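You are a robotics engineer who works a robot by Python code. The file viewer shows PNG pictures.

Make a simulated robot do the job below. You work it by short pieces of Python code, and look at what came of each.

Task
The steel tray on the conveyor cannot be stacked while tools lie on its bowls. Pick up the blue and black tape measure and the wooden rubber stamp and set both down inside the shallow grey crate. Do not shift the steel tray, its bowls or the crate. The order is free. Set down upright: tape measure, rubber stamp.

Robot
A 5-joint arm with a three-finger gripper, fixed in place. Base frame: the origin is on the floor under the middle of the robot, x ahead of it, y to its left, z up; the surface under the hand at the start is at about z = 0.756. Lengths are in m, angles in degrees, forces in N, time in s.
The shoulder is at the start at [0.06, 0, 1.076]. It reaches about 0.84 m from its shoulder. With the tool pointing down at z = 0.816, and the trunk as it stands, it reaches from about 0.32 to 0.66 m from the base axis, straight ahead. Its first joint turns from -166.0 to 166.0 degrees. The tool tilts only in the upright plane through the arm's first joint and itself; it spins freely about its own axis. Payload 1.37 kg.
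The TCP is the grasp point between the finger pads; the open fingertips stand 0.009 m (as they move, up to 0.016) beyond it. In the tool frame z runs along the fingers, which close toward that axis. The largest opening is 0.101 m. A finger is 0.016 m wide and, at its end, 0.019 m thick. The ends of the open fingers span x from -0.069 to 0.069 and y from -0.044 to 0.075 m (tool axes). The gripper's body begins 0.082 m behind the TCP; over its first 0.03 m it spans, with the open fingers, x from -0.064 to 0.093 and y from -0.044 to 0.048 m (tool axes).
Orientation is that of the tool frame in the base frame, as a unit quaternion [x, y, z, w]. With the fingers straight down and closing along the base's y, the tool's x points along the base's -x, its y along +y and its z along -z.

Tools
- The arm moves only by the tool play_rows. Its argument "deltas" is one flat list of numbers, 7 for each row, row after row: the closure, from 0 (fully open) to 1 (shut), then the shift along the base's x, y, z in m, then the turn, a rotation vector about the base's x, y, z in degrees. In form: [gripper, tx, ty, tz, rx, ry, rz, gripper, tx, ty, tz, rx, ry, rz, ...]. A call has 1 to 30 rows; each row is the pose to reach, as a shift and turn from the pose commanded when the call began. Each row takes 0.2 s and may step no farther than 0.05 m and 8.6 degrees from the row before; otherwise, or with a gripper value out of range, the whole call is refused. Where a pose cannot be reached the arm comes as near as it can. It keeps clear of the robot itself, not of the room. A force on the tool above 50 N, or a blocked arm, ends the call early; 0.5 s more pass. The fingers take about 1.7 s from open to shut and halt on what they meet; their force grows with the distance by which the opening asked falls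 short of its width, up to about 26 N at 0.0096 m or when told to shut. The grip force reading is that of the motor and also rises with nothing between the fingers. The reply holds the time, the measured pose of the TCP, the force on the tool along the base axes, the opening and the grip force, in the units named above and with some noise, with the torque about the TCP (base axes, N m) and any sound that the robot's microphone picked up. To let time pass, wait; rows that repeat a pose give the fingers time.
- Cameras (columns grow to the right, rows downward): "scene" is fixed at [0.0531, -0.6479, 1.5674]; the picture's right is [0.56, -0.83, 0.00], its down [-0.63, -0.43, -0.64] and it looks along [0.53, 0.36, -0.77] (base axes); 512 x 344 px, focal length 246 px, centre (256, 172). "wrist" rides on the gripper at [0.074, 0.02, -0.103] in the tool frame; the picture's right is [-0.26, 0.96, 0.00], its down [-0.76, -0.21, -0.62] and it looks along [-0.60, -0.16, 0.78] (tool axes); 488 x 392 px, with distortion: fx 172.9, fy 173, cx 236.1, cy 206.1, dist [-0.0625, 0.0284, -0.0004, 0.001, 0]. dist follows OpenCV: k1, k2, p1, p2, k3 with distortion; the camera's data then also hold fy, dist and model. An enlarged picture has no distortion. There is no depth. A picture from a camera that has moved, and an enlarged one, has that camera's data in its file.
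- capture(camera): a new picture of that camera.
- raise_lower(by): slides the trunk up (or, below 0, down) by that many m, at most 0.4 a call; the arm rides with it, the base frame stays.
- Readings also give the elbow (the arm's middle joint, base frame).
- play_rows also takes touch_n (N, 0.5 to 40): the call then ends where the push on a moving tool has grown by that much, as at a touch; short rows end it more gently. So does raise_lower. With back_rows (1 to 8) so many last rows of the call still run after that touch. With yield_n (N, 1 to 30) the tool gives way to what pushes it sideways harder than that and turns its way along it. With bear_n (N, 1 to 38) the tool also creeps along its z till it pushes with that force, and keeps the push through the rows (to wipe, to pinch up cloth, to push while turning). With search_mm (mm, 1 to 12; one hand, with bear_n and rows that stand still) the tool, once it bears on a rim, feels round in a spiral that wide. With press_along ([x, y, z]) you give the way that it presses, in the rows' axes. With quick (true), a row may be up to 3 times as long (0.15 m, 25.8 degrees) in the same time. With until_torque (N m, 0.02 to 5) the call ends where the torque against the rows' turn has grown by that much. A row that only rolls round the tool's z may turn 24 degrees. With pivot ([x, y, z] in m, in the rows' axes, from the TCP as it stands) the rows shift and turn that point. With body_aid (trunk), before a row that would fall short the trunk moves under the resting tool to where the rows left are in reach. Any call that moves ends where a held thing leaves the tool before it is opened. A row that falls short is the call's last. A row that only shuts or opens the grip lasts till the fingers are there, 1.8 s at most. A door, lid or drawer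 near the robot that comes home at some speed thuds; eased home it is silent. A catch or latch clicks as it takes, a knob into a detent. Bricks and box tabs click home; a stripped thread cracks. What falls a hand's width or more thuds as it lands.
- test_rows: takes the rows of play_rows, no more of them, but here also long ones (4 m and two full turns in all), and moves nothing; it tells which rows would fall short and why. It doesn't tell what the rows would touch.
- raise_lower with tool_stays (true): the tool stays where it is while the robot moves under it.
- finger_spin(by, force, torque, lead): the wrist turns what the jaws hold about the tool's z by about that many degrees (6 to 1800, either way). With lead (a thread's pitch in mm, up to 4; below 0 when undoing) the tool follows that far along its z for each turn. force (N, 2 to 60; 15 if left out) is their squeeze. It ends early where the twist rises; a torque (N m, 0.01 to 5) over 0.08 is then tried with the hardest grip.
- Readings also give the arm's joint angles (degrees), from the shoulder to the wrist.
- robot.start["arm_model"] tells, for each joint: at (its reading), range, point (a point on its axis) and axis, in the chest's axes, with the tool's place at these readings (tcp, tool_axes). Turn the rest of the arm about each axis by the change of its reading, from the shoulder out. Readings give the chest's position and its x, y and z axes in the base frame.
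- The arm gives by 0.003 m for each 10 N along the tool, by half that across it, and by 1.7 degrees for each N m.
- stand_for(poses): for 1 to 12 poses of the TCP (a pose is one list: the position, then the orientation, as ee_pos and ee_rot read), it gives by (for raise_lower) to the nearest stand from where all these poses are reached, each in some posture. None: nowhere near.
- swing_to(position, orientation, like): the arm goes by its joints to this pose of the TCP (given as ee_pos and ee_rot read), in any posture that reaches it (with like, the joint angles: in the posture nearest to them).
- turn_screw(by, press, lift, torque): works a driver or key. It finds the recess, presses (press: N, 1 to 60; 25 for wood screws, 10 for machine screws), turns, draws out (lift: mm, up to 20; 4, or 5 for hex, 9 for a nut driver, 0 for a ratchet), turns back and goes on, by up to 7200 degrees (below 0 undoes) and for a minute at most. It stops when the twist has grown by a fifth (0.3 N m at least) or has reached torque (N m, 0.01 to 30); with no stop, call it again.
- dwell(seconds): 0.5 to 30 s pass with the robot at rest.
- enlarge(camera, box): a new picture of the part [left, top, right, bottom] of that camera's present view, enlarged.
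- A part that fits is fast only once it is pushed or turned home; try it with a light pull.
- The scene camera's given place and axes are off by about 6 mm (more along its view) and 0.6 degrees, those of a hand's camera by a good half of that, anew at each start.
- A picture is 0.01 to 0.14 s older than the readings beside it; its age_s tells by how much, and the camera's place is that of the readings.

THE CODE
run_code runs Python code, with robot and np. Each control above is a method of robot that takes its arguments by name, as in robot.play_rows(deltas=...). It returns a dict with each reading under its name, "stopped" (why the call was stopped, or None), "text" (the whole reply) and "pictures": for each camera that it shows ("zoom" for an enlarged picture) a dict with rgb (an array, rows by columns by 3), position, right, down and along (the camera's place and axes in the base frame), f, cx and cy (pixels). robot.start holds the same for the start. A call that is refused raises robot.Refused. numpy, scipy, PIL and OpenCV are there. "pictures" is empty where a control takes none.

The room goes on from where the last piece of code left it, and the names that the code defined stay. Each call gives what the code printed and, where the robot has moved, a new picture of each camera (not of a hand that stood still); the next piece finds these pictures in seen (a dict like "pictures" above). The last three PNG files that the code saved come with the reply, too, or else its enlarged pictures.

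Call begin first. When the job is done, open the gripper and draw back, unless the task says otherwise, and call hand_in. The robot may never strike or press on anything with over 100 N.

Request:
begin()

```text
The code runs in /workdir/runs/start0.
t: 0.0
ee_pos: [0.4259, -0.0201, 1.1064]
ee_rot: [0.0, 1.0, -0.001, 0.0]
contact_force: [1.5, -0.4, 0.0]
ft_torque: [-0.03, -0.01, -0.01]
grip_width: 0.0985
grip_force: 0.0
joint angles: [3.4, 12.5, 0.0, 97.4, 0.0, 70.1, -3.4]
elbow: [0.1671, -0.0063, 1.3972]
trunk travel left (down, up): [-0.475, 0.115]
chest position: [-0.0004, 0.0007, 1.0753]
chest axes: [[1.0, 0.0, 0.0002], [0.0, 1.0, -0.0007], [-0.0002, 0.0007, 1.0]]
at 0 s; pictures: scene, wrist
```

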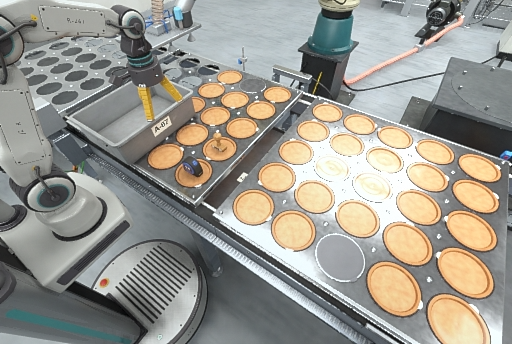

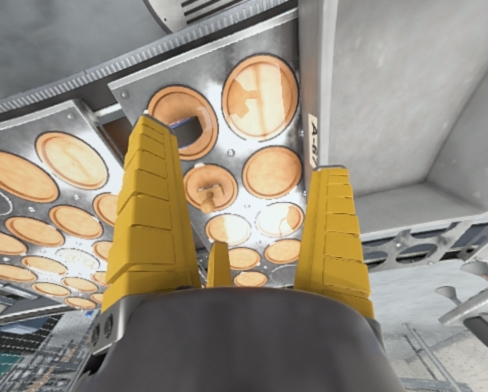

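```python
import json
print({k:v for k,v in robot.start.items() if k not in('pictures','text')})
for c,p in robot.start['pictures'].items():
    print(c,{k:v for k,v in p.items() if k!='rgb'})
from PIL import Image
def save(p,name): Image.fromarray(np.array(p['rgb']).astype(np.uint8)).save(name)
z1=robot.enlarge(camera='scene',box=[160,120,250,190]); save(z1['pictures']['zoom'],'z1.png')
z2=robot.enlarge(camera='scene',box=[50,50,250,200]); save(z2['pictures']['zoom'],'z2.png')
z3=robot.enlarge(camera='wrist',box=[130,70,290,230]); save(z3['pictures']['zoom'],'z3.png')
for z in (z1,z2,z3): print({k:v for k,v in z['pictures']['zoom'].items() if k!='rgb'}, z['pictures']['zoom']['rgb'].shape)
```

```text
{'stopped': None, 't': 0.0, 'ee_pos': [0.4259, -0.0201, 1.1064], 'ee_rot': [0.0, 1.0, -0.001, 0.0], 'contact_force': [1.5, -0.4, 0.0], 'ft_torque': [-0.03, -0.01, -0.01], 'grip_width': 0.0985, 'grip_force': 0.0, 'joint angles': [3.4, 12.5, 0.0, 97.4, 0.0, 70.1, -3.4], 'elbow': [0.1671, -0.0063, 1.3972], 'trunk travel left (down, up)': [-0.475, 0.115], 'chest position': [-0.0004, 0.0007, 1.0753], 'chest axes': [[1.0, 0.0, 0.0002], [0.0, 1.0, -0.0007], [-0.0002, 0.0007, 1.0]], 'arm_model': {'at': [3.39, 12.53, 0.0, 97.4, 0.0, 70.06, -3.39], 'range': [[-164.0, 164.0], [-84.0, 118.0], [0.0, 0.0], [2.0, 147.0], [0.0, 0.0], [-115.0, 115.0], [-172.0, 172.0]], 'point': [[0.0602, -0.0006, -0.1563], [0.0603, -0.0007, 0.0001], [0.0822, -0.0021, 0.099], [0.1676, -0.0073, 0.3222], [0.2586, -0.0127, 0.3263], [0.4266, -0.0226, 0.2653], [0.4265, -0.0225, 0.1953]], 'axis': [[-0.0002, 0.0007, -1.0], [0.0591, 0.9983, 0.0006], [0.0, 0.0, 0.0], [0.0591, 0.9983, 0.0006], [0.0, 0.0, 0.0], [0.0591, 0.9983, 0.0006], [-0.0002, 0.0007, -1.0]], 'slides': [False, False, False, False, False, False, False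], 'tcp': [0.4265, -0.0224, 0.0303], 'tool_axes': [[-1.0, 0.0, 0.0002], [0.0001, 1.0, 0.0007], [-0.0002, 0.0007, -1.0]]}}
scene {'position': array([ 0.0531, -0.6479,  1.5674]), 'right': array([ 0.5625, -0.8268,  0.    ]), 'down': array([-0.6338, -0.4311, -0.6422]), 'along': array([ 0.531 ,  0.3612, -0.7665]), 'f': 246.1, 'cx': 256.0, 'cy': 172.0, 'age_s': 0.108}
wrist {'position': array([ 3.5190e-01, -3.0000e-04,  1.2094e+00]), 'right': array([ 0.265 ,  0.9643, -0.001 ]), 'down': array([ 0.7552, -0.2069,  0.622 ]), 'along': array([ 0.5995, -0.1655, -0.7831]), 'f': 172.9, 'cx': 236.1, 'cy': 206.1, 'fy': 173.0, 'dist': array([-0.0625,  0.0284, -0.0004,  0.001 ,  0.    ]), 'model': 'radial', 'age_s': 0.105}
{'position': array([ 0.0531, -0.6479,  1.5674]), 'right': array([ 0.5625, -0.8268,  0.    ]), 'down': array([-0.6338, -0.4311, -0.6422]), 'along': array([ 0.531 ,  0.3612, -0.7665]), 'f': 1209.4, 'cx': 506.6, 'cy': 255.5, 'age_s': 0.108} (344, 512, 3)
{'position': array([ 0.0531, -0.6479,  1.5674]), 'right': array([ 0.5625, -0.8268,  0.    ]), 'down': array([-0.6338, -0.4311, -0.6422]), 'along': array([ 0.531 ,  0.3612, -0.7665]), 'f': 564.4, 'cx': 499.1, 'cy': 279.8, 'age_s': 0.108} (344, 512, 3)
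{'position': array([ 3.5190e-01, -3.0000e-04,  1.2094e+00]), 'right': array([ 0.265 ,  0.9643, -0.001 ]), 'down': array([ 0.7552, -0.2069,  0.622 ]), 'along': array([ 0.5995, -0.1655, -0.7831]), 'f': 409.6, 'cx': 308.7, 'cy': 333.6, 'age_s': 0.105} (392, 488, 3)
at 0 s; pictures: z1.png, z2.png, z3.png
```

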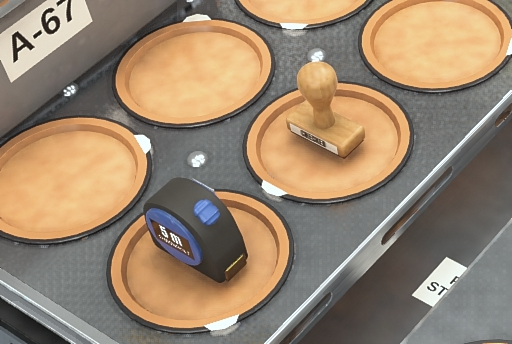

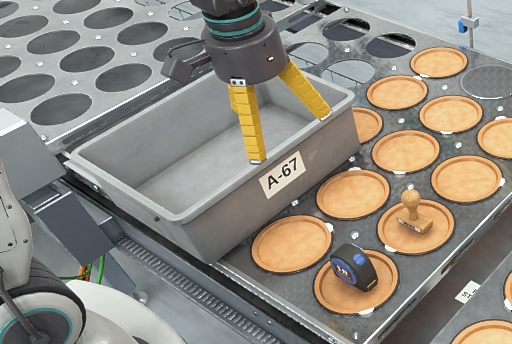

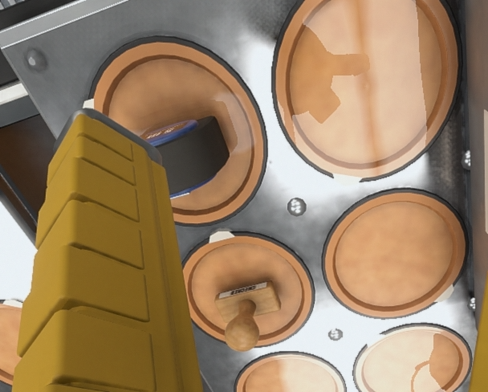

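```python
import cv2
from scipy.spatial.transform import Rotation as R
np.set_printoptions(precision=4,suppress=True)
def ray(p,u,v):
    if 'dist' in p and p.get('dist') is not None:
        K=np.array([[p['f'],0,p['cx']],[0,p.get('fy',p['f']),p['cy']],[0,0,1]])
        x,y=cv2.undistortPoints(np.array([[[u,v]]],float),K,np.array(p['dist'],float))[0,0]
    else:
        x=(u-p['cx'])/p['f'];y=(v-p['cy'])/p['f']
    d=np.array(p['along'])+x*np.array(p['right'])+y*np.array(p['down'])
    return np.array(p['position']),d/np.linalg.norm(d)
def onz(p,u,v,z):
    o,d=ray(p,u,v); return o+d*(z-o[2])/d[2]
def tri(*obs):
    A=np.zeros((3,3));b=np.zeros(3);rs=[]
    for p,u,v in obs:
        o,d=ray(p,u,v);M=np.eye(3)-np.outer(d,d);A+=M;b+=M@o;rs.append((o,M))
    X=np.linalg.solve(A,b)
    return X,np.array([np.linalg.norm(M@(X-o)) for o,M in rs])
def proj(p,X):
    X=np.array(X,float)-p['position'];x=X@p['right']/(X@p['along']);y=X@p['down']/(X@p['along'])
    if p.get('dist') is not None:
        k1,k2,p1,p2,k3=p['dist'];r2=x*x+y*y;s=1+k1*r2+k2*r2*r2
        x,y=x*s+2*p1*x*y+p2*(r2+2*x*x),y*s+p1*(r2+2*y*y)+2*p2*x*y
    return np.array([p['cx']+p['f']*x,p['cy']+p.get('fy',p['f'])*y])
Z1,Z2,Z3=[z['pictures']['zoom'] for z in (z1,z2,z3)]
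print('knob',tri((Z1,317,80),(Z3,241,334)))
print('bolt',tri((Z1,197,159),(Z3,296,206)))
print('bolt2',tri((Z1,317,56),(Z3,335,334)))
print('bowl stamp',tri((Z1,329,142),(Z3,247,288)))
print('bowl tape',tri((Z1,201,259),(Z3,178,130)))
for z in (0.85,0.87,0.9):
    print(z,[onz(Z2,u,v,z) for u,v in [(66,160),(180,222),(356,95),(250,55)]])
```

```text
knob (array([ 0.5599, -0.1202,  0.9234]), array([0.0037, 0.0037]))
bolt (array([ 0.4822, -0.0479,  0.8604]), array([0.003, 0.003]))
bolt2 (array([ 0.6344, -0.0473,  0.8587]), array([0.0046, 0.0046]))
bowl stamp (array([ 0.5573, -0.122 ,  0.855 ]), array([0.0067, 0.0067]))
bowl tape (array([ 0.4032, -0.122 ,  0.8585]), array([0.0068, 0.0068]))
0.85 [array([0.3194, 0.5897, 0.85  ]), array([0.3376, 0.2457, 0.85  ]), array([0.8217, 0.2704, 0.85  ]), array([0.8049, 0.6133, 0.85  ])]
0.87 [array([0.3119, 0.5552, 0.87  ]), array([0.3297, 0.2208, 0.87  ]), array([0.8002, 0.2448, 0.87  ]), array([0.7839, 0.5781, 0.87  ])]
0.9 [array([0.3008, 0.5035, 0.9   ]), array([0.3178, 0.1834, 0.9   ]), array([0.7681, 0.2064, 0.9   ]), array([0.7525, 0.5254, 0.9   ])]
at 0 s; pictures: none, as the robot has not moved
```

```python
W0=robot.start['pictures']['wrist']; S0=robot.start['pictures']['scene']
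state={'g':0.0}
def brief(r):
    print({k:r[k] for k in ('stopped','t','ee_pos','ee_rot','contact_force','ft_torque','grip_width','grip_force','joint angles') if k in r})
def rows_line(d,rot=(0,0,0),g=None,step=0.03,rstep=7.0):
    g=state['g'] if g is None else g
    d=np.array(d,float);rot=np.array(rot,float)
    n=max(1,int(np.ceil(max(np.linalg.norm(d)/step,np.linalg.norm(rot)/rstep))))
    out=[]
    for i in range(1,n+1):
        out+= [g,*(d*i/n),*(rot*i/n)]
    return [float(x) for x in out]
def mv(d,rot=(0,0,0),g=None,step=0.03,rstep=7.0,**kw):
    if g is not None: state['g']=g
    r=robot.play_rows(deltas=rows_line(d,rot,g,step,rstep),**kw); brief(r); state['r']=r; return r
r=mv([0,-0.09,0]); 
W1=robot.capture(camera='wrist')['pictures']['wrist']
z=robot.enlarge(camera='wrist',box=[160,70,330,240]); Z4=z['pictures']['zoom']; save(Z4,'z4.png')
```

```text
{'stopped': None, 't': 1.1, 'ee_pos': [0.4258, -0.1095, 1.1062], 'ee_rot': [-0.001, 1.0, -0.001, 0.0], 'contact_force': [0.2, 0.5, -1.3], 'ft_torque': [-0.01, 0.02, -0.01], 'grip_width': 0.0985, 'grip_force': 0.0, 'joint angles': [16.9, 15.2, 0.0, 93.7, 0.0, 71.2, -16.9]}
at 1 s; pictures: scene, wrist, z4.png
```

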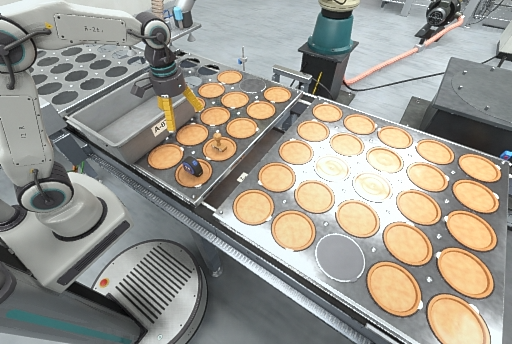

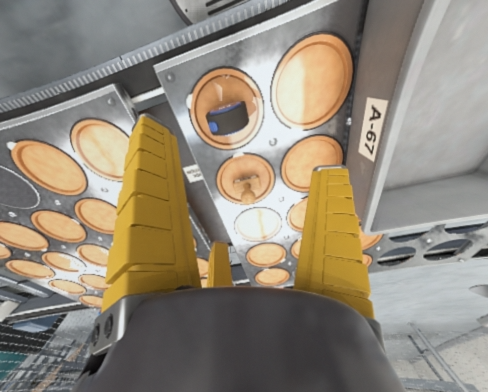

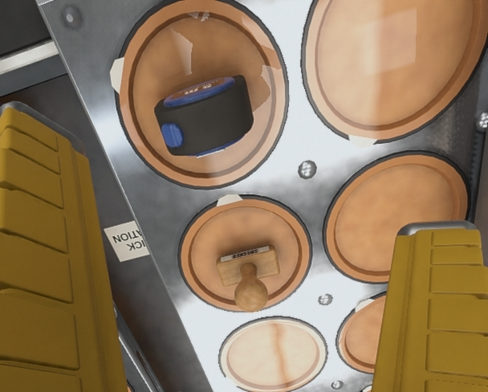

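```python
print('knob',tri((Z4,251,295),(Z3,241,334)),tri((Z4,251,295),(Z1,317,80)))
print('bolt',tri((Z4,307,169),(Z3,296,206)),tri((Z4,307,169),(Z1,197,159)))
print('bolt2',tri((Z4,325,299),(Z3,335,334)),tri((Z4,325,299),(Z1,317,56)))
print('bolt corner',tri((Z4,71,17),(Z3,33,59)))
z=robot.enlarge(camera='wrist',box=[190,85,270,150]); Z5=z['pictures']['zoom']; save(Z5,'z5.png')
z=robot.enlarge(camera='wrist',box=[210,150,290,215]); Z6=z['pictures']['zoom']; save(Z6,'z6.png')
z=robot.enlarge(camera='scene',box=[55,60,215,175]); Z7=z['pictures']['zoom']; save(Z7,'z7.png')
```

```text
knob (array([ 0.5576, -0.1205,  0.9202]), array([0.0001, 0.0001])) (array([ 0.5595, -0.1206,  0.924 ]), array([0.0036, 0.0036]))
bolt (array([ 0.4811, -0.0478,  0.855 ]), array([0.0001, 0.0001])) (array([ 0.4812, -0.0495,  0.8628]), array([0.0028, 0.0028]))
bolt2 (array([ 0.6319, -0.0474,  0.8545]), array([0., 0.])) (array([ 0.6338, -0.0478,  0.8594]), array([0.0046, 0.0046]))
bolt corner (array([ 0.3274, -0.1978,  0.8589]), array([0.0004, 0.0004]))
at 1 s; pictures: z5.png, z6.png, z7.png
```

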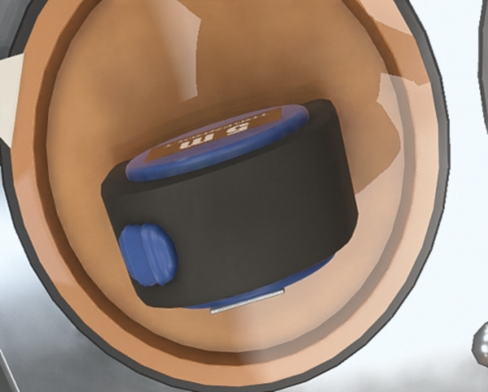

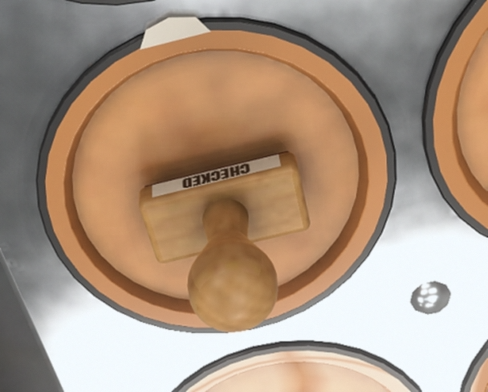

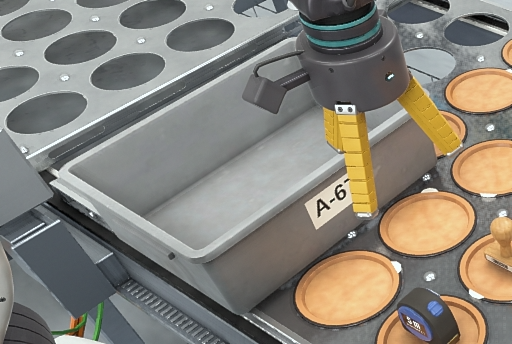

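```python
print(tri((W1,366,233),(Z2,356,95)))
r=mv([0,0.0,0.05]); 
r=mv([0,0.22,0.0]); 
W2=robot.capture(camera='wrist')['pictures']['wrist']
def up(p,name,s=2):
    im=Image.fromarray(np.array(p['rgb']).astype(np.uint8)); im.resize((im.width*s,im.height*s),Image.LANCZOS).save(name)
up(W2,'w2.png')
r=mv([0,0.11,0.0]); 
W3=robot.capture(camera='wrist')['pictures']['wrist']
up(W3,'w3.png')
```

```text
(array([0.6827, 0.1062, 0.9717]), array([0.0062, 0.0062]))
{'stopped': None, 't': 2.1, 'ee_pos': [0.4254, -0.1118, 1.1556], 'ee_rot': [0.0, 1.0, -0.001, 0.0], 'contact_force': [-0.1, -0.4, 0.0], 'ft_torque': [0.02, 0.02, 0.01], 'grip_width': 0.0985, 'grip_force': 0.2, 'joint angles': [17.1, 14.2, 0.0, 84.3, 0.0, 81.5, -17.1]}
{'stopped': None, 't': 4.8, 'ee_pos': [0.4253, 0.1093, 1.1571], 'ee_rot': [0.0, 1.0, -0.002, 0.0], 'contact_force': [0.5, 0.2, -0.6], 'ft_torque': [0.04, -0.02, 0.02], 'grip_width': 0.0985, 'grip_force': 0.1, 'joint angles': [-16.4, 14.0, 0.0, 84.2, 0.0, 81.8, 16.4]}
{'stopped': None, 't': 6.2, 'ee_pos': [0.4266, 0.2188, 1.1579], 'ee_rot': [0.0, 1.0, -0.002, 0.0], 'contact_force': [1.0, 0.9, 0.6], 'ft_torque': [0.0, -0.01, 0.01], 'grip_width': 0.0985, 'grip_force': 0.1, 'joint angles': [-30.6, 22.5, 0.0, 70.9, 0.0, 86.6, 30.7]}
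at 6 s; pictures: scene, wrist, w2.png, w3.png
```

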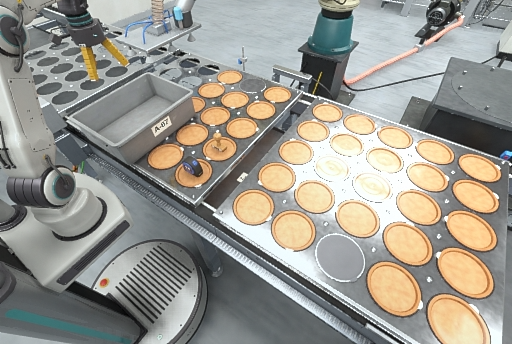

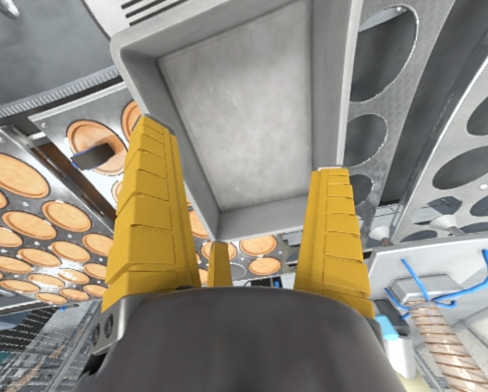

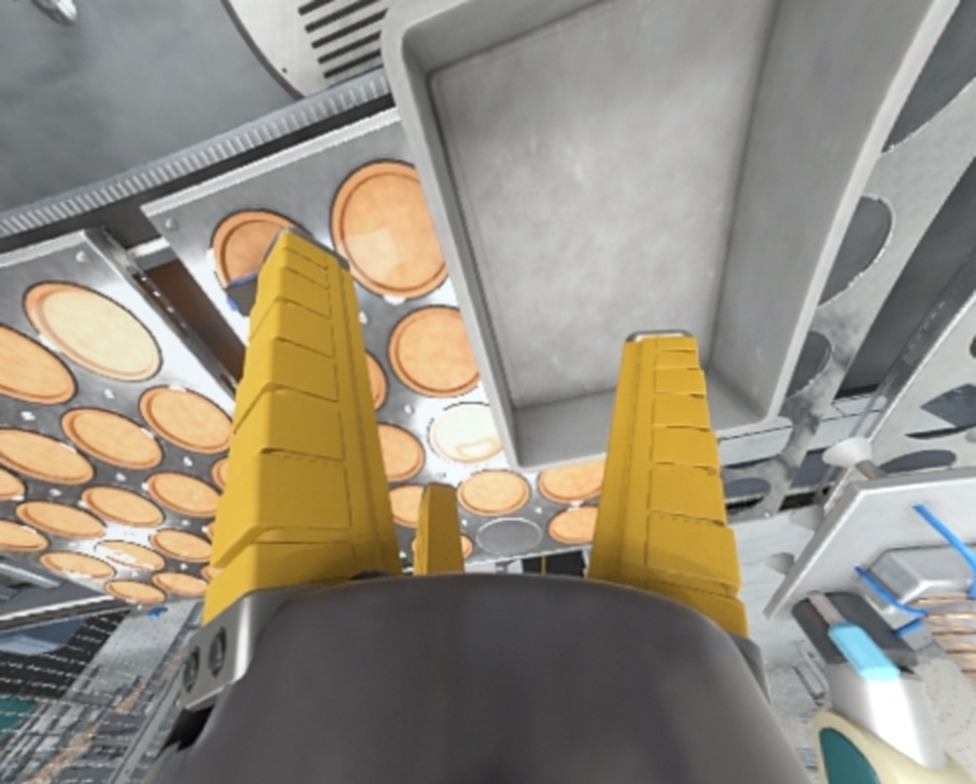

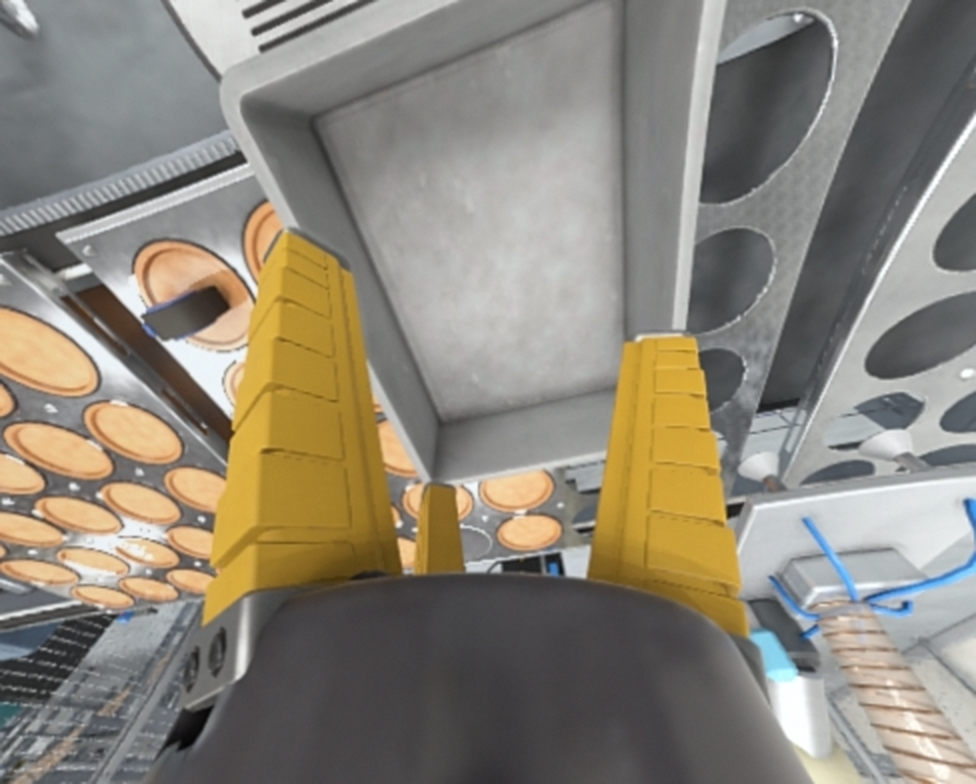

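```python
def t2(a,b): return tri((W2,a[0]/2-.25,a[1]/2-.25),(W3,b[0]/2-.25,b[1]/2-.25))
print('floor near right',t2((428,73),(313,119)))
print('floor far right',t2((513,408),(441,423)))
print('rim near right inner',t2((404,40),(242,97)))
print('rim far right inner',t2((520,464),(431,477)))
for z in (0.862,):
    print([onz(W2,u/2,v/2,z) for u,v in [(428,73),(513,408),(712,370),(775,10)]], onz(W3,620/2,0,z))
for z in (0.975,):
    print([onz(W2,u/2,v/2,z) for u,v in [(404,40),(520,464),(765,418),(935,10)]])
S1=seen['scene']
z=robot.enlarge(camera='scene',box=[55,60,215,175]); Z8=z['pictures']['zoom']; save(Z8,'z8.png')
```

```text
floor near right (array([0.2937, 0.1051, 0.8607]), array([0.0013, 0.0013]))
floor far right (array([0.6656, 0.1033, 0.8612]), array([0.0006, 0.0006]))
rim near right inner (array([0.2898, 0.1023, 0.9665]), array([0.001, 0.001]))
rim far right inner (array([0.6566, 0.1025, 0.9781]), array([0.0013, 0.0013]))
[array([0.293 , 0.1054, 0.862 ]), array([0.6653, 0.1039, 0.862 ]), array([0.6733, 0.3822, 0.862 ]), array([0.3379, 0.3739, 0.862 ])] [0.2995 0.3716 0.862 ]
[array([0.2928, 0.1032, 0.975 ]), array([0.663 , 0.1024, 0.975 ]), array([0.665 , 0.3788, 0.975 ]), array([0.3711, 0.3806, 0.975 ])]
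at 6 s; pictures: z8.png
```

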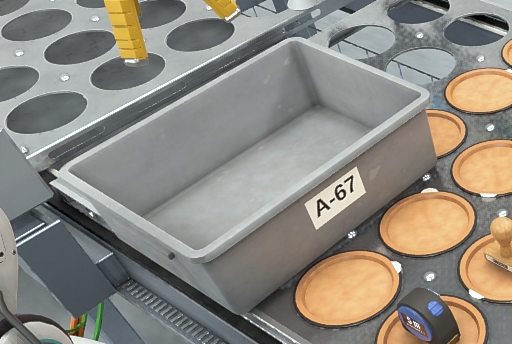

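```python
r=mv([0,-0.335,0.0],step=0.04)
r=mv([0,0,-0.13])
W4=robot.capture(camera='wrist')['pictures']['wrist']
def zoom_at(cam,p,X,half,name):
    u,v=proj(p,X); H,Wd=p['rgb'].shape[:2]
    hw=half; hh=half*H/Wd
    box=[int(max(0,u-hw)),int(max(0,v-hh)),int(min(Wd,u+hw)),int(min(H,v+hh))]
    z=robot.enlarge(camera=cam,box=box)['pictures']['zoom']; up(z,name); return z
A1=zoom_at('wrist',W4,[0.40,-0.118,0.885],55,'a1.png')
B1=zoom_at('wrist',W4,[0.557,-0.12,0.885],45,'b1.png')
```

```text
{'stopped': None, 't': 9.1, 'ee_pos': [0.4277, -0.1144, 1.1567], 'ee_rot': [0.0, 1.0, -0.001, 0.001], 'contact_force': [0.6, 0.3, 0.3], 'ft_torque': [-0.02, -0.01, 0.0], 'grip_width': 0.0985, 'grip_force': 0.1, 'joint angles': [17.5, 14.7, 0.0, 83.3, 0.0, 81.9, -17.5]}
{'stopped': None, 't': 10.7, 'ee_pos': [0.4243, -0.1146, 1.0282], 'ee_rot': [0.0, 1.0, -0.001, 0.0], 'contact_force': [0.2, -0.2, 0.6], 'ft_torque': [0.03, -0.01, -0.01], 'grip_width': 0.0985, 'grip_force': 0.0, 'joint angles': [17.6, 19.6, 0.0, 104.9, 0.0, 55.5, -17.6]}
at 11 s; pictures: scene, wrist, a1.png, b1.png
```

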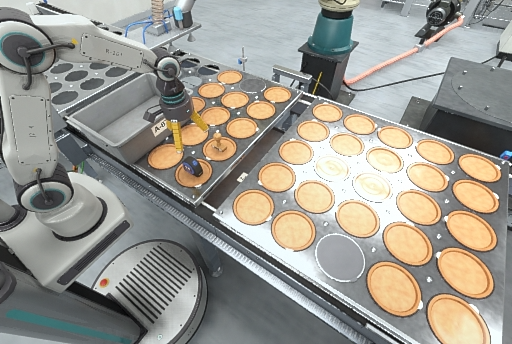

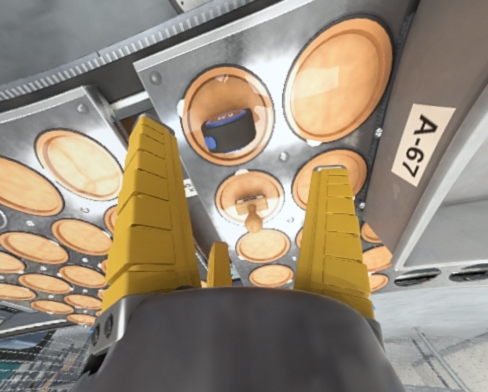

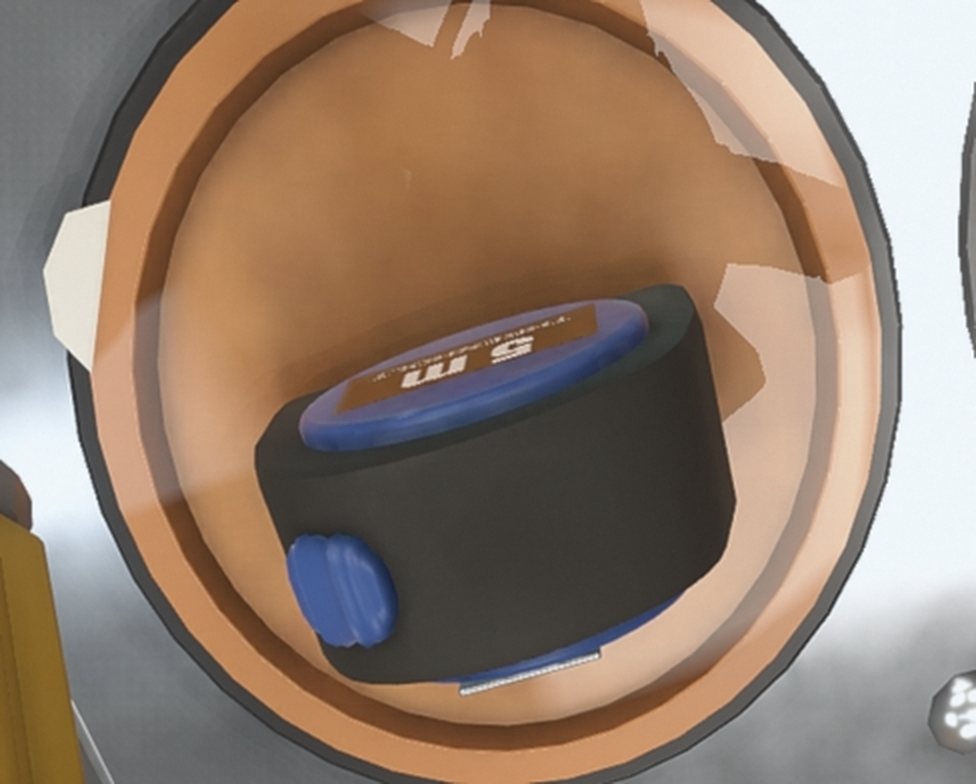

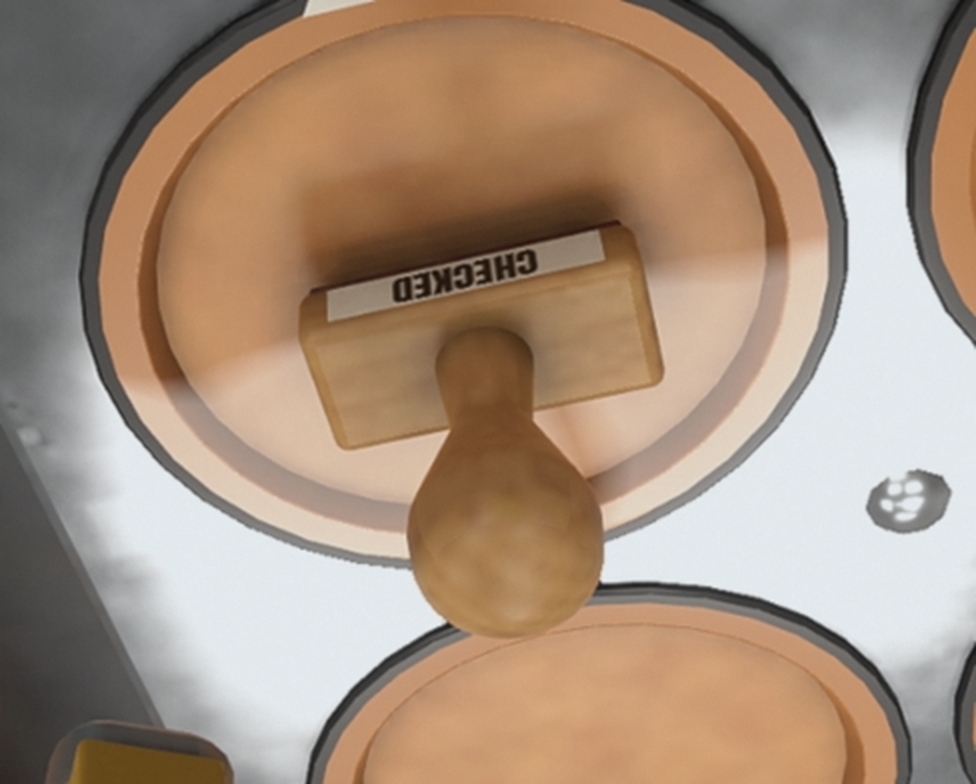

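```python
r=mv([-0.02,0,0],rot=[0,0,90],rstep=8)
W5=robot.capture(camera='wrist')['pictures']['wrist']
A2=zoom_at('wrist',W5,[0.40,-0.118,0.885],55,'a2.png')
```

```text
{'stopped': None, 't': 13.5, 'ee_pos': [0.405, -0.1174, 1.0269], 'ee_rot': [0.709, -0.705, 0.0, 0.0], 'contact_force': [-0.7, 0.2, 0.1], 'ft_torque': [0.01, 0.0, 0.01], 'grip_width': 0.0985, 'grip_force': 0.1, 'joint angles': [18.8, 17.0, 0.0, 109.2, 0.0, 53.7, -109.1]}
at 13 s; pictures: scene, wrist, a2.png
```

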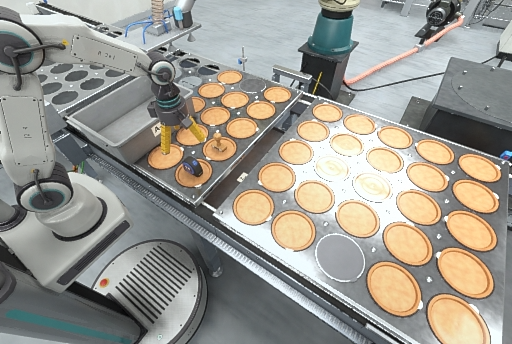

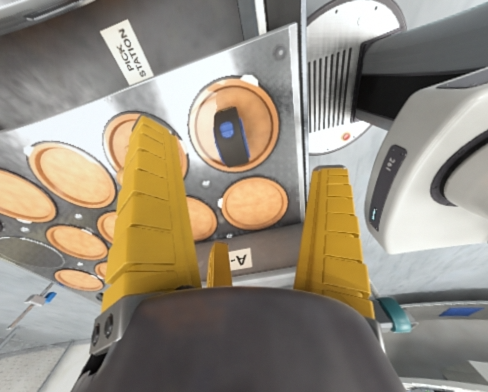

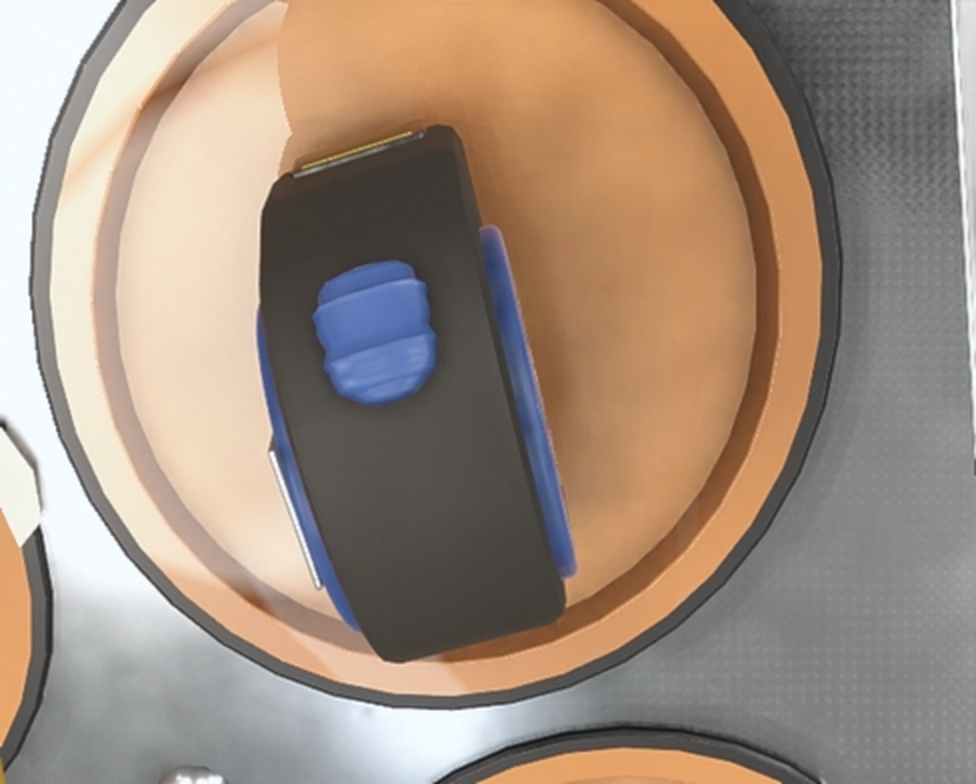

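```python
h=lambda p,u,v:(p,u/2-.25,v/2-.25)
print('clip-',tri(h(A1,462,692),h(A2,272,452)),tri(h(A1,462,692),h(A2,272,452),(Z5,211,311)))
print('clip+',tri(h(A1,600,655),h(A2,318,588)),tri(h(A1,600,655),h(A2,318,588),(Z5,285,289)))
print('button',tri(h(A1,330,590),h(A2,375,337)))
print('bolt',tri(h(A1,975,712),h(B1,908,500),(Z4,307,169),(Z3,296,206)), proj(A2,[0.4811,-0.0478,0.855])*2)
# edges of black body seen from A2
for z in (0.86,0.88,0.90,0.915):
    print(z,[onz(*h(A2,u,v),z)[:2] for u,v in [(450,128),(280,178),(562,615),(390,660),(497,228),(575,570),(262,320)]])
print()
for z in (0.86,0.88,0.90,0.915):
    print(z,[onz(*h(A1,u,v),z)[:2] for u,v in [(255,460),(695,300),(735,500),(330,665),(300,425),(648,315),(470,478),(480,680)]])
S2=seen['scene']
z=robot.enlarge(camera='scene',box=[165,130,245,185]); Z9=z['pictures']['zoom']; up(Z9,'z9.png')
```

```text
clip- (array([ 0.4288, -0.1305,  0.9213]), array([0.0006, 0.0006])) (array([ 0.4282, -0.1307,  0.9221]), array([0.0003, 0.0009, 0.0007]))
clip+ (array([ 0.4289, -0.1097,  0.9212]), array([0.0006, 0.0006])) (array([ 0.4284, -0.1097,  0.9213]), array([0.0002, 0.001 , 0.0008]))
button (array([ 0.4092, -0.1426,  0.9258]), array([0.0011, 0.0011]))
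bolt (array([ 0.422 , -0.0621,  1.0254]), array([0.0226, 0.0308, 0.0066, 0.0368])) [203.1023 785.3654]
0.86 [array([ 0.3973, -0.1538]), array([ 0.426 , -0.1541]), array([ 0.398 , -0.0682]), array([ 0.4331, -0.0678]), array([ 0.3936, -0.1378]), array([ 0.3936, -0.0765]), array([ 0.4362, -0.1344])]
0.88 [array([ 0.3965, -0.1565]), array([ 0.423 , -0.1568]), array([ 0.3971, -0.0773]), array([ 0.4296, -0.0769]), array([ 0.393 , -0.1417]), array([ 0.393 , -0.0849]), array([ 0.4325, -0.1385])]
0.9 [array([ 0.3956, -0.1592]), array([ 0.42  , -0.1595]), array([ 0.3962, -0.0863]), array([ 0.4261, -0.0859]), array([ 0.3924, -0.1456]), array([ 0.3924, -0.0933]), array([ 0.4287, -0.1426])]
0.915 [array([ 0.395 , -0.1612]), array([ 0.4178, -0.1615]), array([ 0.3955, -0.0931]), array([ 0.4235, -0.0927]), array([ 0.392 , -0.1485]), array([ 0.392 , -0.0997]), array([ 0.4259, -0.1457])]

0.86 [array([ 0.4022, -0.1629]), array([ 0.3985, -0.0851]), array([ 0.4304, -0.0849]), array([ 0.4392, -0.1634]), array([ 0.399 , -0.1534]), array([ 0.3986, -0.0929]), array([ 0.4147, -0.1283]), array([ 0.4493, -0.1373])]
0.88 [array([ 0.3985, -0.1579]), array([ 0.395 , -0.0858]), array([ 0.4246, -0.0856]), array([ 0.4327, -0.1583]), array([ 0.3956, -0.1491]), array([ 0.3951, -0.093 ]), array([ 0.4101, -0.1258]), array([ 0.4421, -0.1341])]
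0.9 [array([ 0.3947, -0.1528]), array([ 0.3916, -0.0865]), array([ 0.4187, -0.0863]), array([ 0.4262, -0.1532]), array([ 0.3921, -0.1447]), array([ 0.3917, -0.0932]), array([ 0.4054, -0.1233]), array([ 0.4349, -0.1309])]
0.915 [array([ 0.3919, -0.149 ]), array([ 0.389 , -0.0871]), array([ 0.4144, -0.0868]), array([ 0.4214, -0.1494]), array([ 0.3894, -0.1414]), array([ 0.3891, -0.0933]), array([ 0.4019, -0.1214]), array([ 0.4295, -0.1286])]
at 13 s; pictures: z9.png
```

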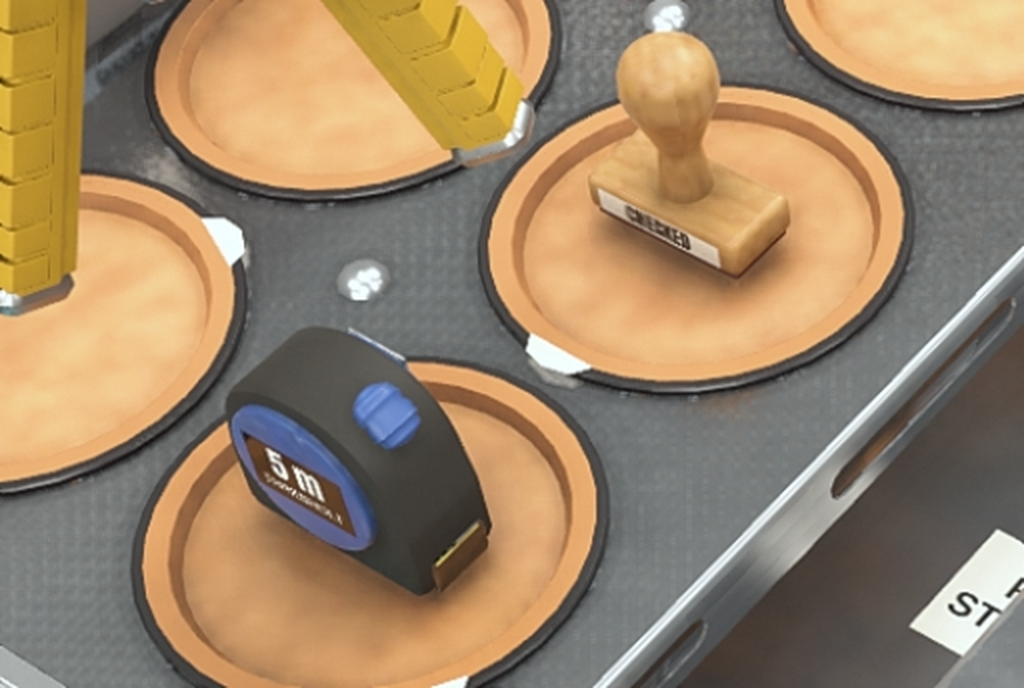

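```python
def pos(): return np.array(state['r']['ee_pos'])
def goto(X,**kw): return mv(np.array(X)-pos(),**kw)
r=goto([0.419,-0.120,0.96],step=0.02)
r=robot.dwell(seconds=0.5); brief(r); state['r']=r
W6=robot.capture(camera='wrist')['pictures']['wrist']
A3=zoom_at('wrist',W6,[0.41,-0.12,0.90],80,'a3.png')
for X in ([0.4288,-0.1305,0.9213],[0.4289,-0.1097,0.9212],[0.4092,-0.1426,0.9258]): print(proj(A3,X)*2)
z=robot.enlarge(camera='scene',box=[140,100,260,190]); up(z['pictures']['zoom'],'z10.png')
```

```text
{'stopped': None, 't': 14.7, 'ee_pos': [0.4201, -0.1195, 0.9592], 'ee_rot': [0.708, -0.706, 0.0, 0.0], 'contact_force': [-0.2, -0.2, -1.1], 'ft_torque': [0.0, 0.0, -0.02], 'grip_width': 0.0985, 'grip_force': 0.0, 'joint angles': [18.3, 25.5, 0.0, 112.1, 0.0, 42.4, -108.4]}
{'stopped': None, 't': 15.2, 'ee_pos': [0.4201, -0.1195, 0.9594], 'ee_rot': [0.708, -0.706, 0.0, 0.0], 'contact_force': [0.0, -0.4, 0.6], 'ft_torque': [0.03, 0.03, -0.03], 'grip_width': 0.0985, 'grip_force': 0.1, 'joint angles': [18.3, 25.4, 0.0, 112.2, 0.0, 42.3, -108.4]}
[356.0829 428.5207]
[394.515  543.7451]
[464.5951 328.0215]
at 15 s; pictures: scene, wrist, a3.png, z10.png
```

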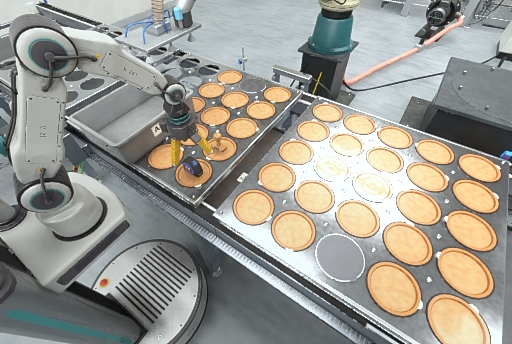

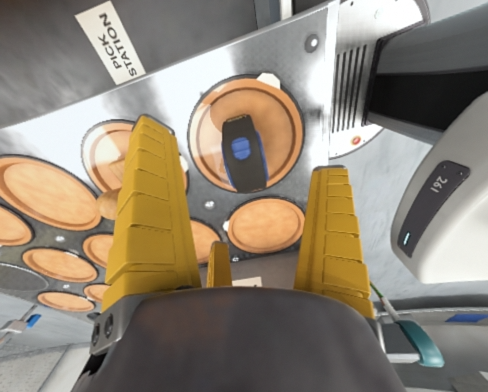

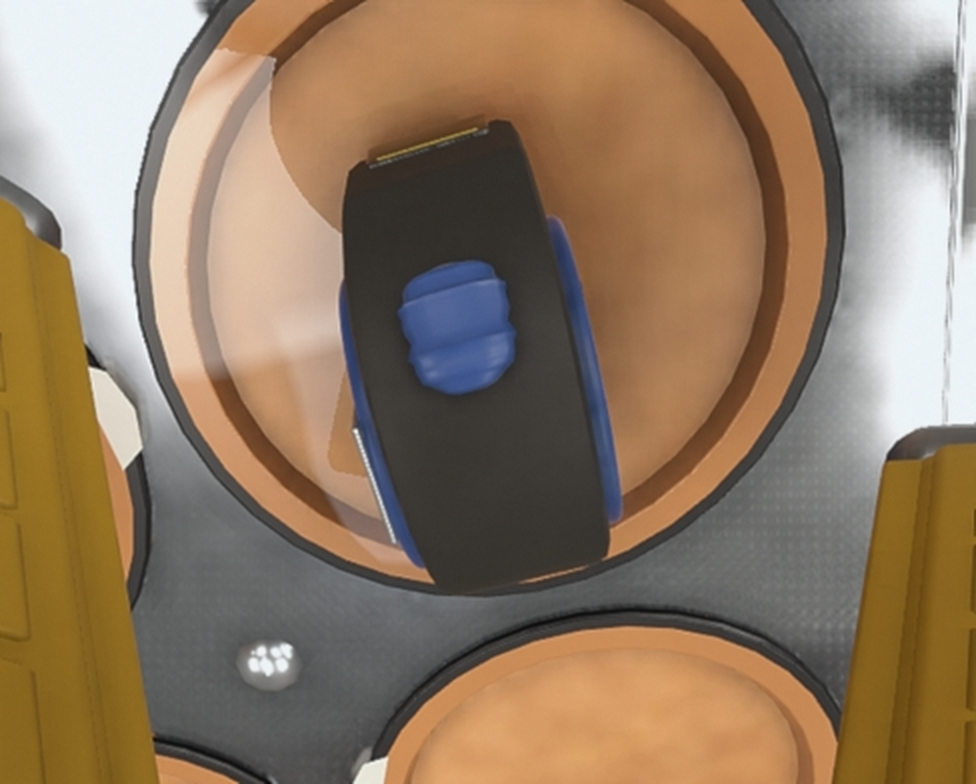

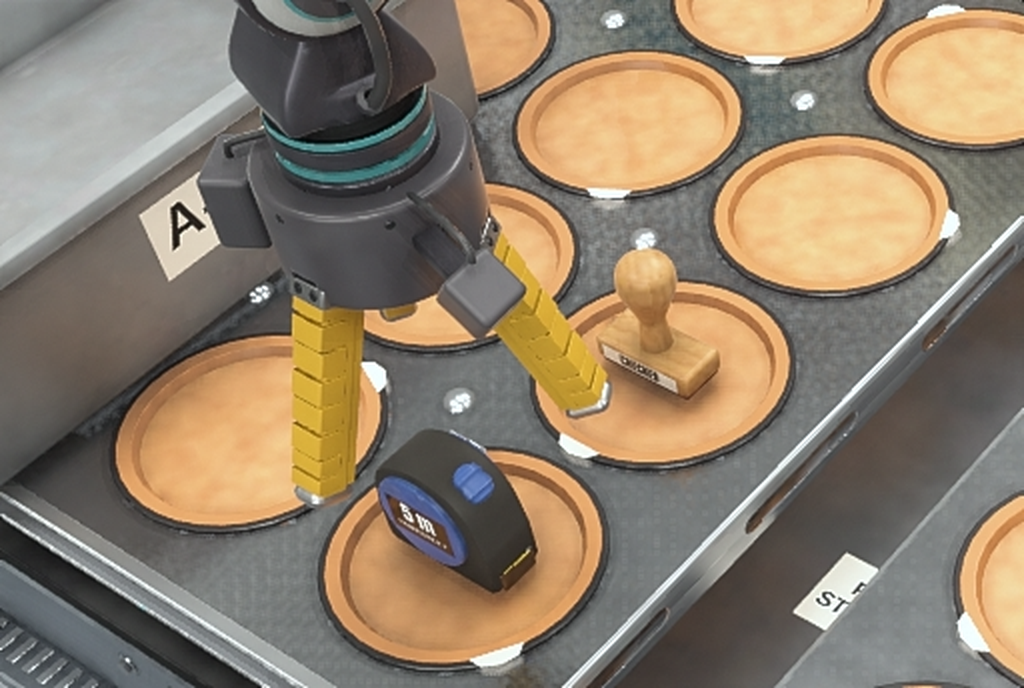

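```python
r=goto([0.419,-0.120,0.892],step=0.01,touch_n=6)
r=mv([0,0,0],g=0.25)
W7=robot.capture(camera='wrist')['pictures']['wrist']; up(W7,'w7.png')
z=robot.enlarge(camera='scene',box=[155,120,245,190]); up(z['pictures']['zoom'],'z10.png')
```

```text
{'stopped': None, 't': 18.4, 'ee_pos': [0.4193, -0.1188, 0.8919], 'ee_rot': [0.708, -0.706, 0.0, 0.0], 'contact_force': [0.3, -0.4, 0.5], 'ft_torque': [-0.02, 0.04, 0.0], 'grip_width': 0.0985, 'grip_force': 0.1, 'joint angles': [18.3, 33.8, 0.0, 116.2, 0.0, 29.9, -108.5]}
{'stopped': None, 't': 19.1, 'ee_pos': [0.4193, -0.1184, 0.8919], 'ee_rot': [0.708, -0.706, 0.0, 0.0], 'contact_force': [0.9, -0.3, 0.1], 'ft_torque': [-0.02, -0.03, 0.05], 'grip_width': 0.0744, 'grip_force': 2.1, 'joint angles': [18.3, 33.8, 0.0, 116.3, 0.0, 29.9, -108.4]}
at 19 s; pictures: scene, wrist, w7.png, z10.png
```

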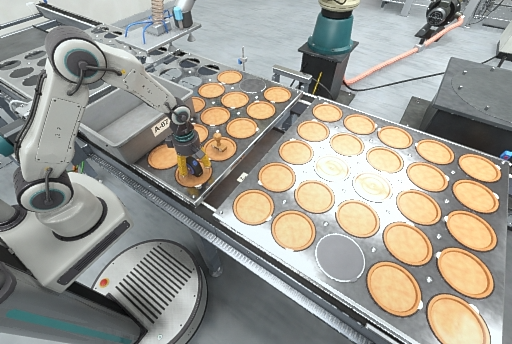

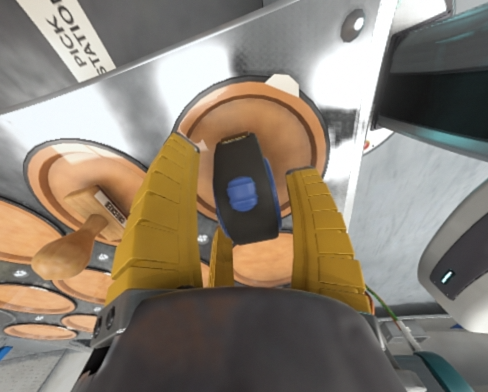

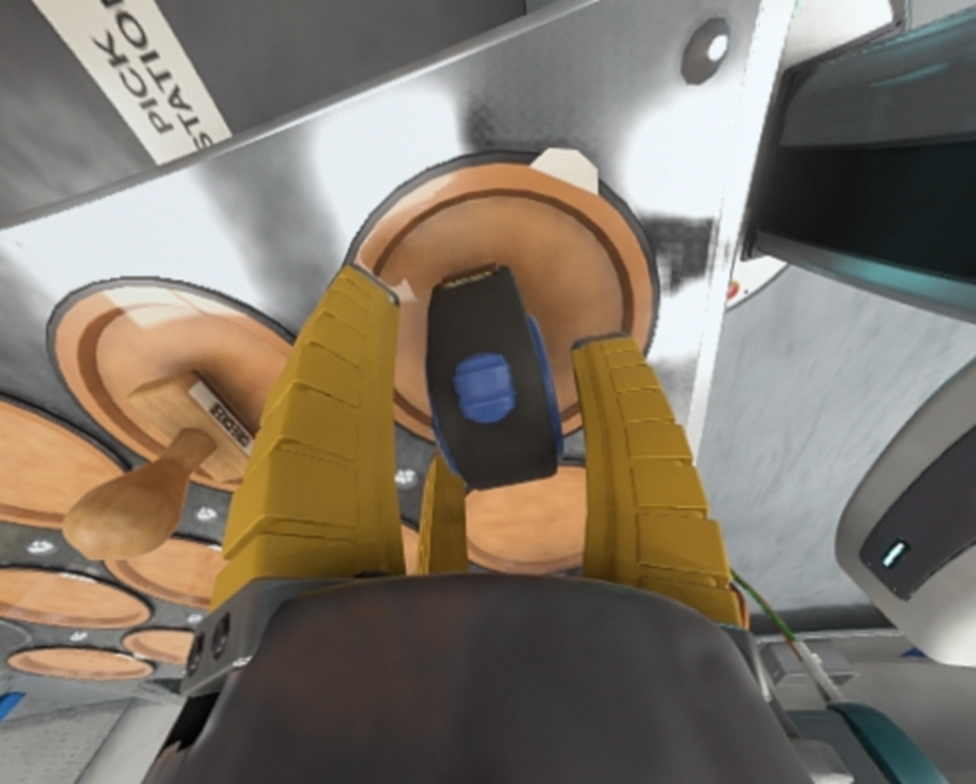

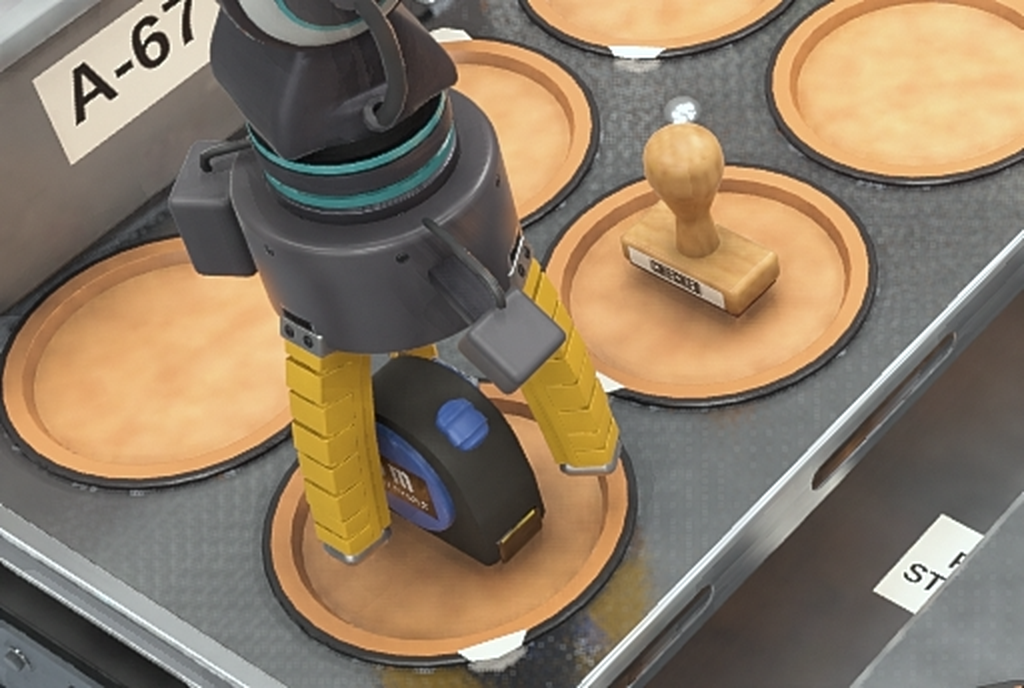

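```python
r=mv([0,-0.001,0])
for g in (0.38,0.45,0.52):
    r=mv([0,0,0],g=g)
W7=robot.capture(camera='wrist')['pictures']['wrist']; up(W7,'w7.png')
z=robot.enlarge(camera='scene',box=[155,120,245,190]); up(z['pictures']['zoom'],'z10.png')
```

```text
{'stopped': None, 't': 19.6, 'ee_pos': [0.4205, -0.1213, 0.8906], 'ee_rot': [0.708, -0.706, 0.0, 0.0], 'contact_force': [-0.2, -0.5, 0.4], 'ft_torque': [0.01, 0.02, -0.03], 'grip_width': 0.0744, 'grip_force': 2.0, 'joint angles': [18.6, 33.9, 0.0, 116.1, 0.0, 30.0, -108.7]}
{'stopped': None, 't': 20.4, 'ee_pos': [0.4204, -0.1209, 0.8906], 'ee_rot': [0.708, -0.706, 0.0, 0.0], 'contact_force': [-0.4, 1.2, 0.5], 'ft_torque': [-0.02, 0.0, 0.0], 'grip_width': 0.0612, 'grip_force': 2.9, 'joint angles': [18.5, 33.9, 0.0, 116.1, 0.0, 30.0, -108.6]}
{'stopped': None, 't': 21.2, 'ee_pos': [0.4209, -0.1212, 0.8906], 'ee_rot': [0.708, -0.706, 0.0, 0.0], 'contact_force': [0.8, 0.0, 0.2], 'ft_torque': [0.02, 0.02, -0.03], 'grip_width': 0.0542, 'grip_force': 2.3, 'joint angles': [18.5, 33.9, 0.0, 116.0, 0.0, 30.0, -108.7]}
{'stopped': None, 't': 22.0, 'ee_pos': [0.4208, -0.1209, 0.8905], 'ee_rot': [0.708, -0.706, 0.0, 0.0], 'contact_force': [-0.1, -0.8, -0.5], 'ft_torque': [-0.02, -0.01, 0.01], 'grip_width': 0.0474, 'grip_force': 2.7, 'joint angles': [18.5, 33.9, 0.0, 116.0, 0.0, 30.0, -108.6]}
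at 22 s; pictures: scene, wrist, w7.png, z10.png
```

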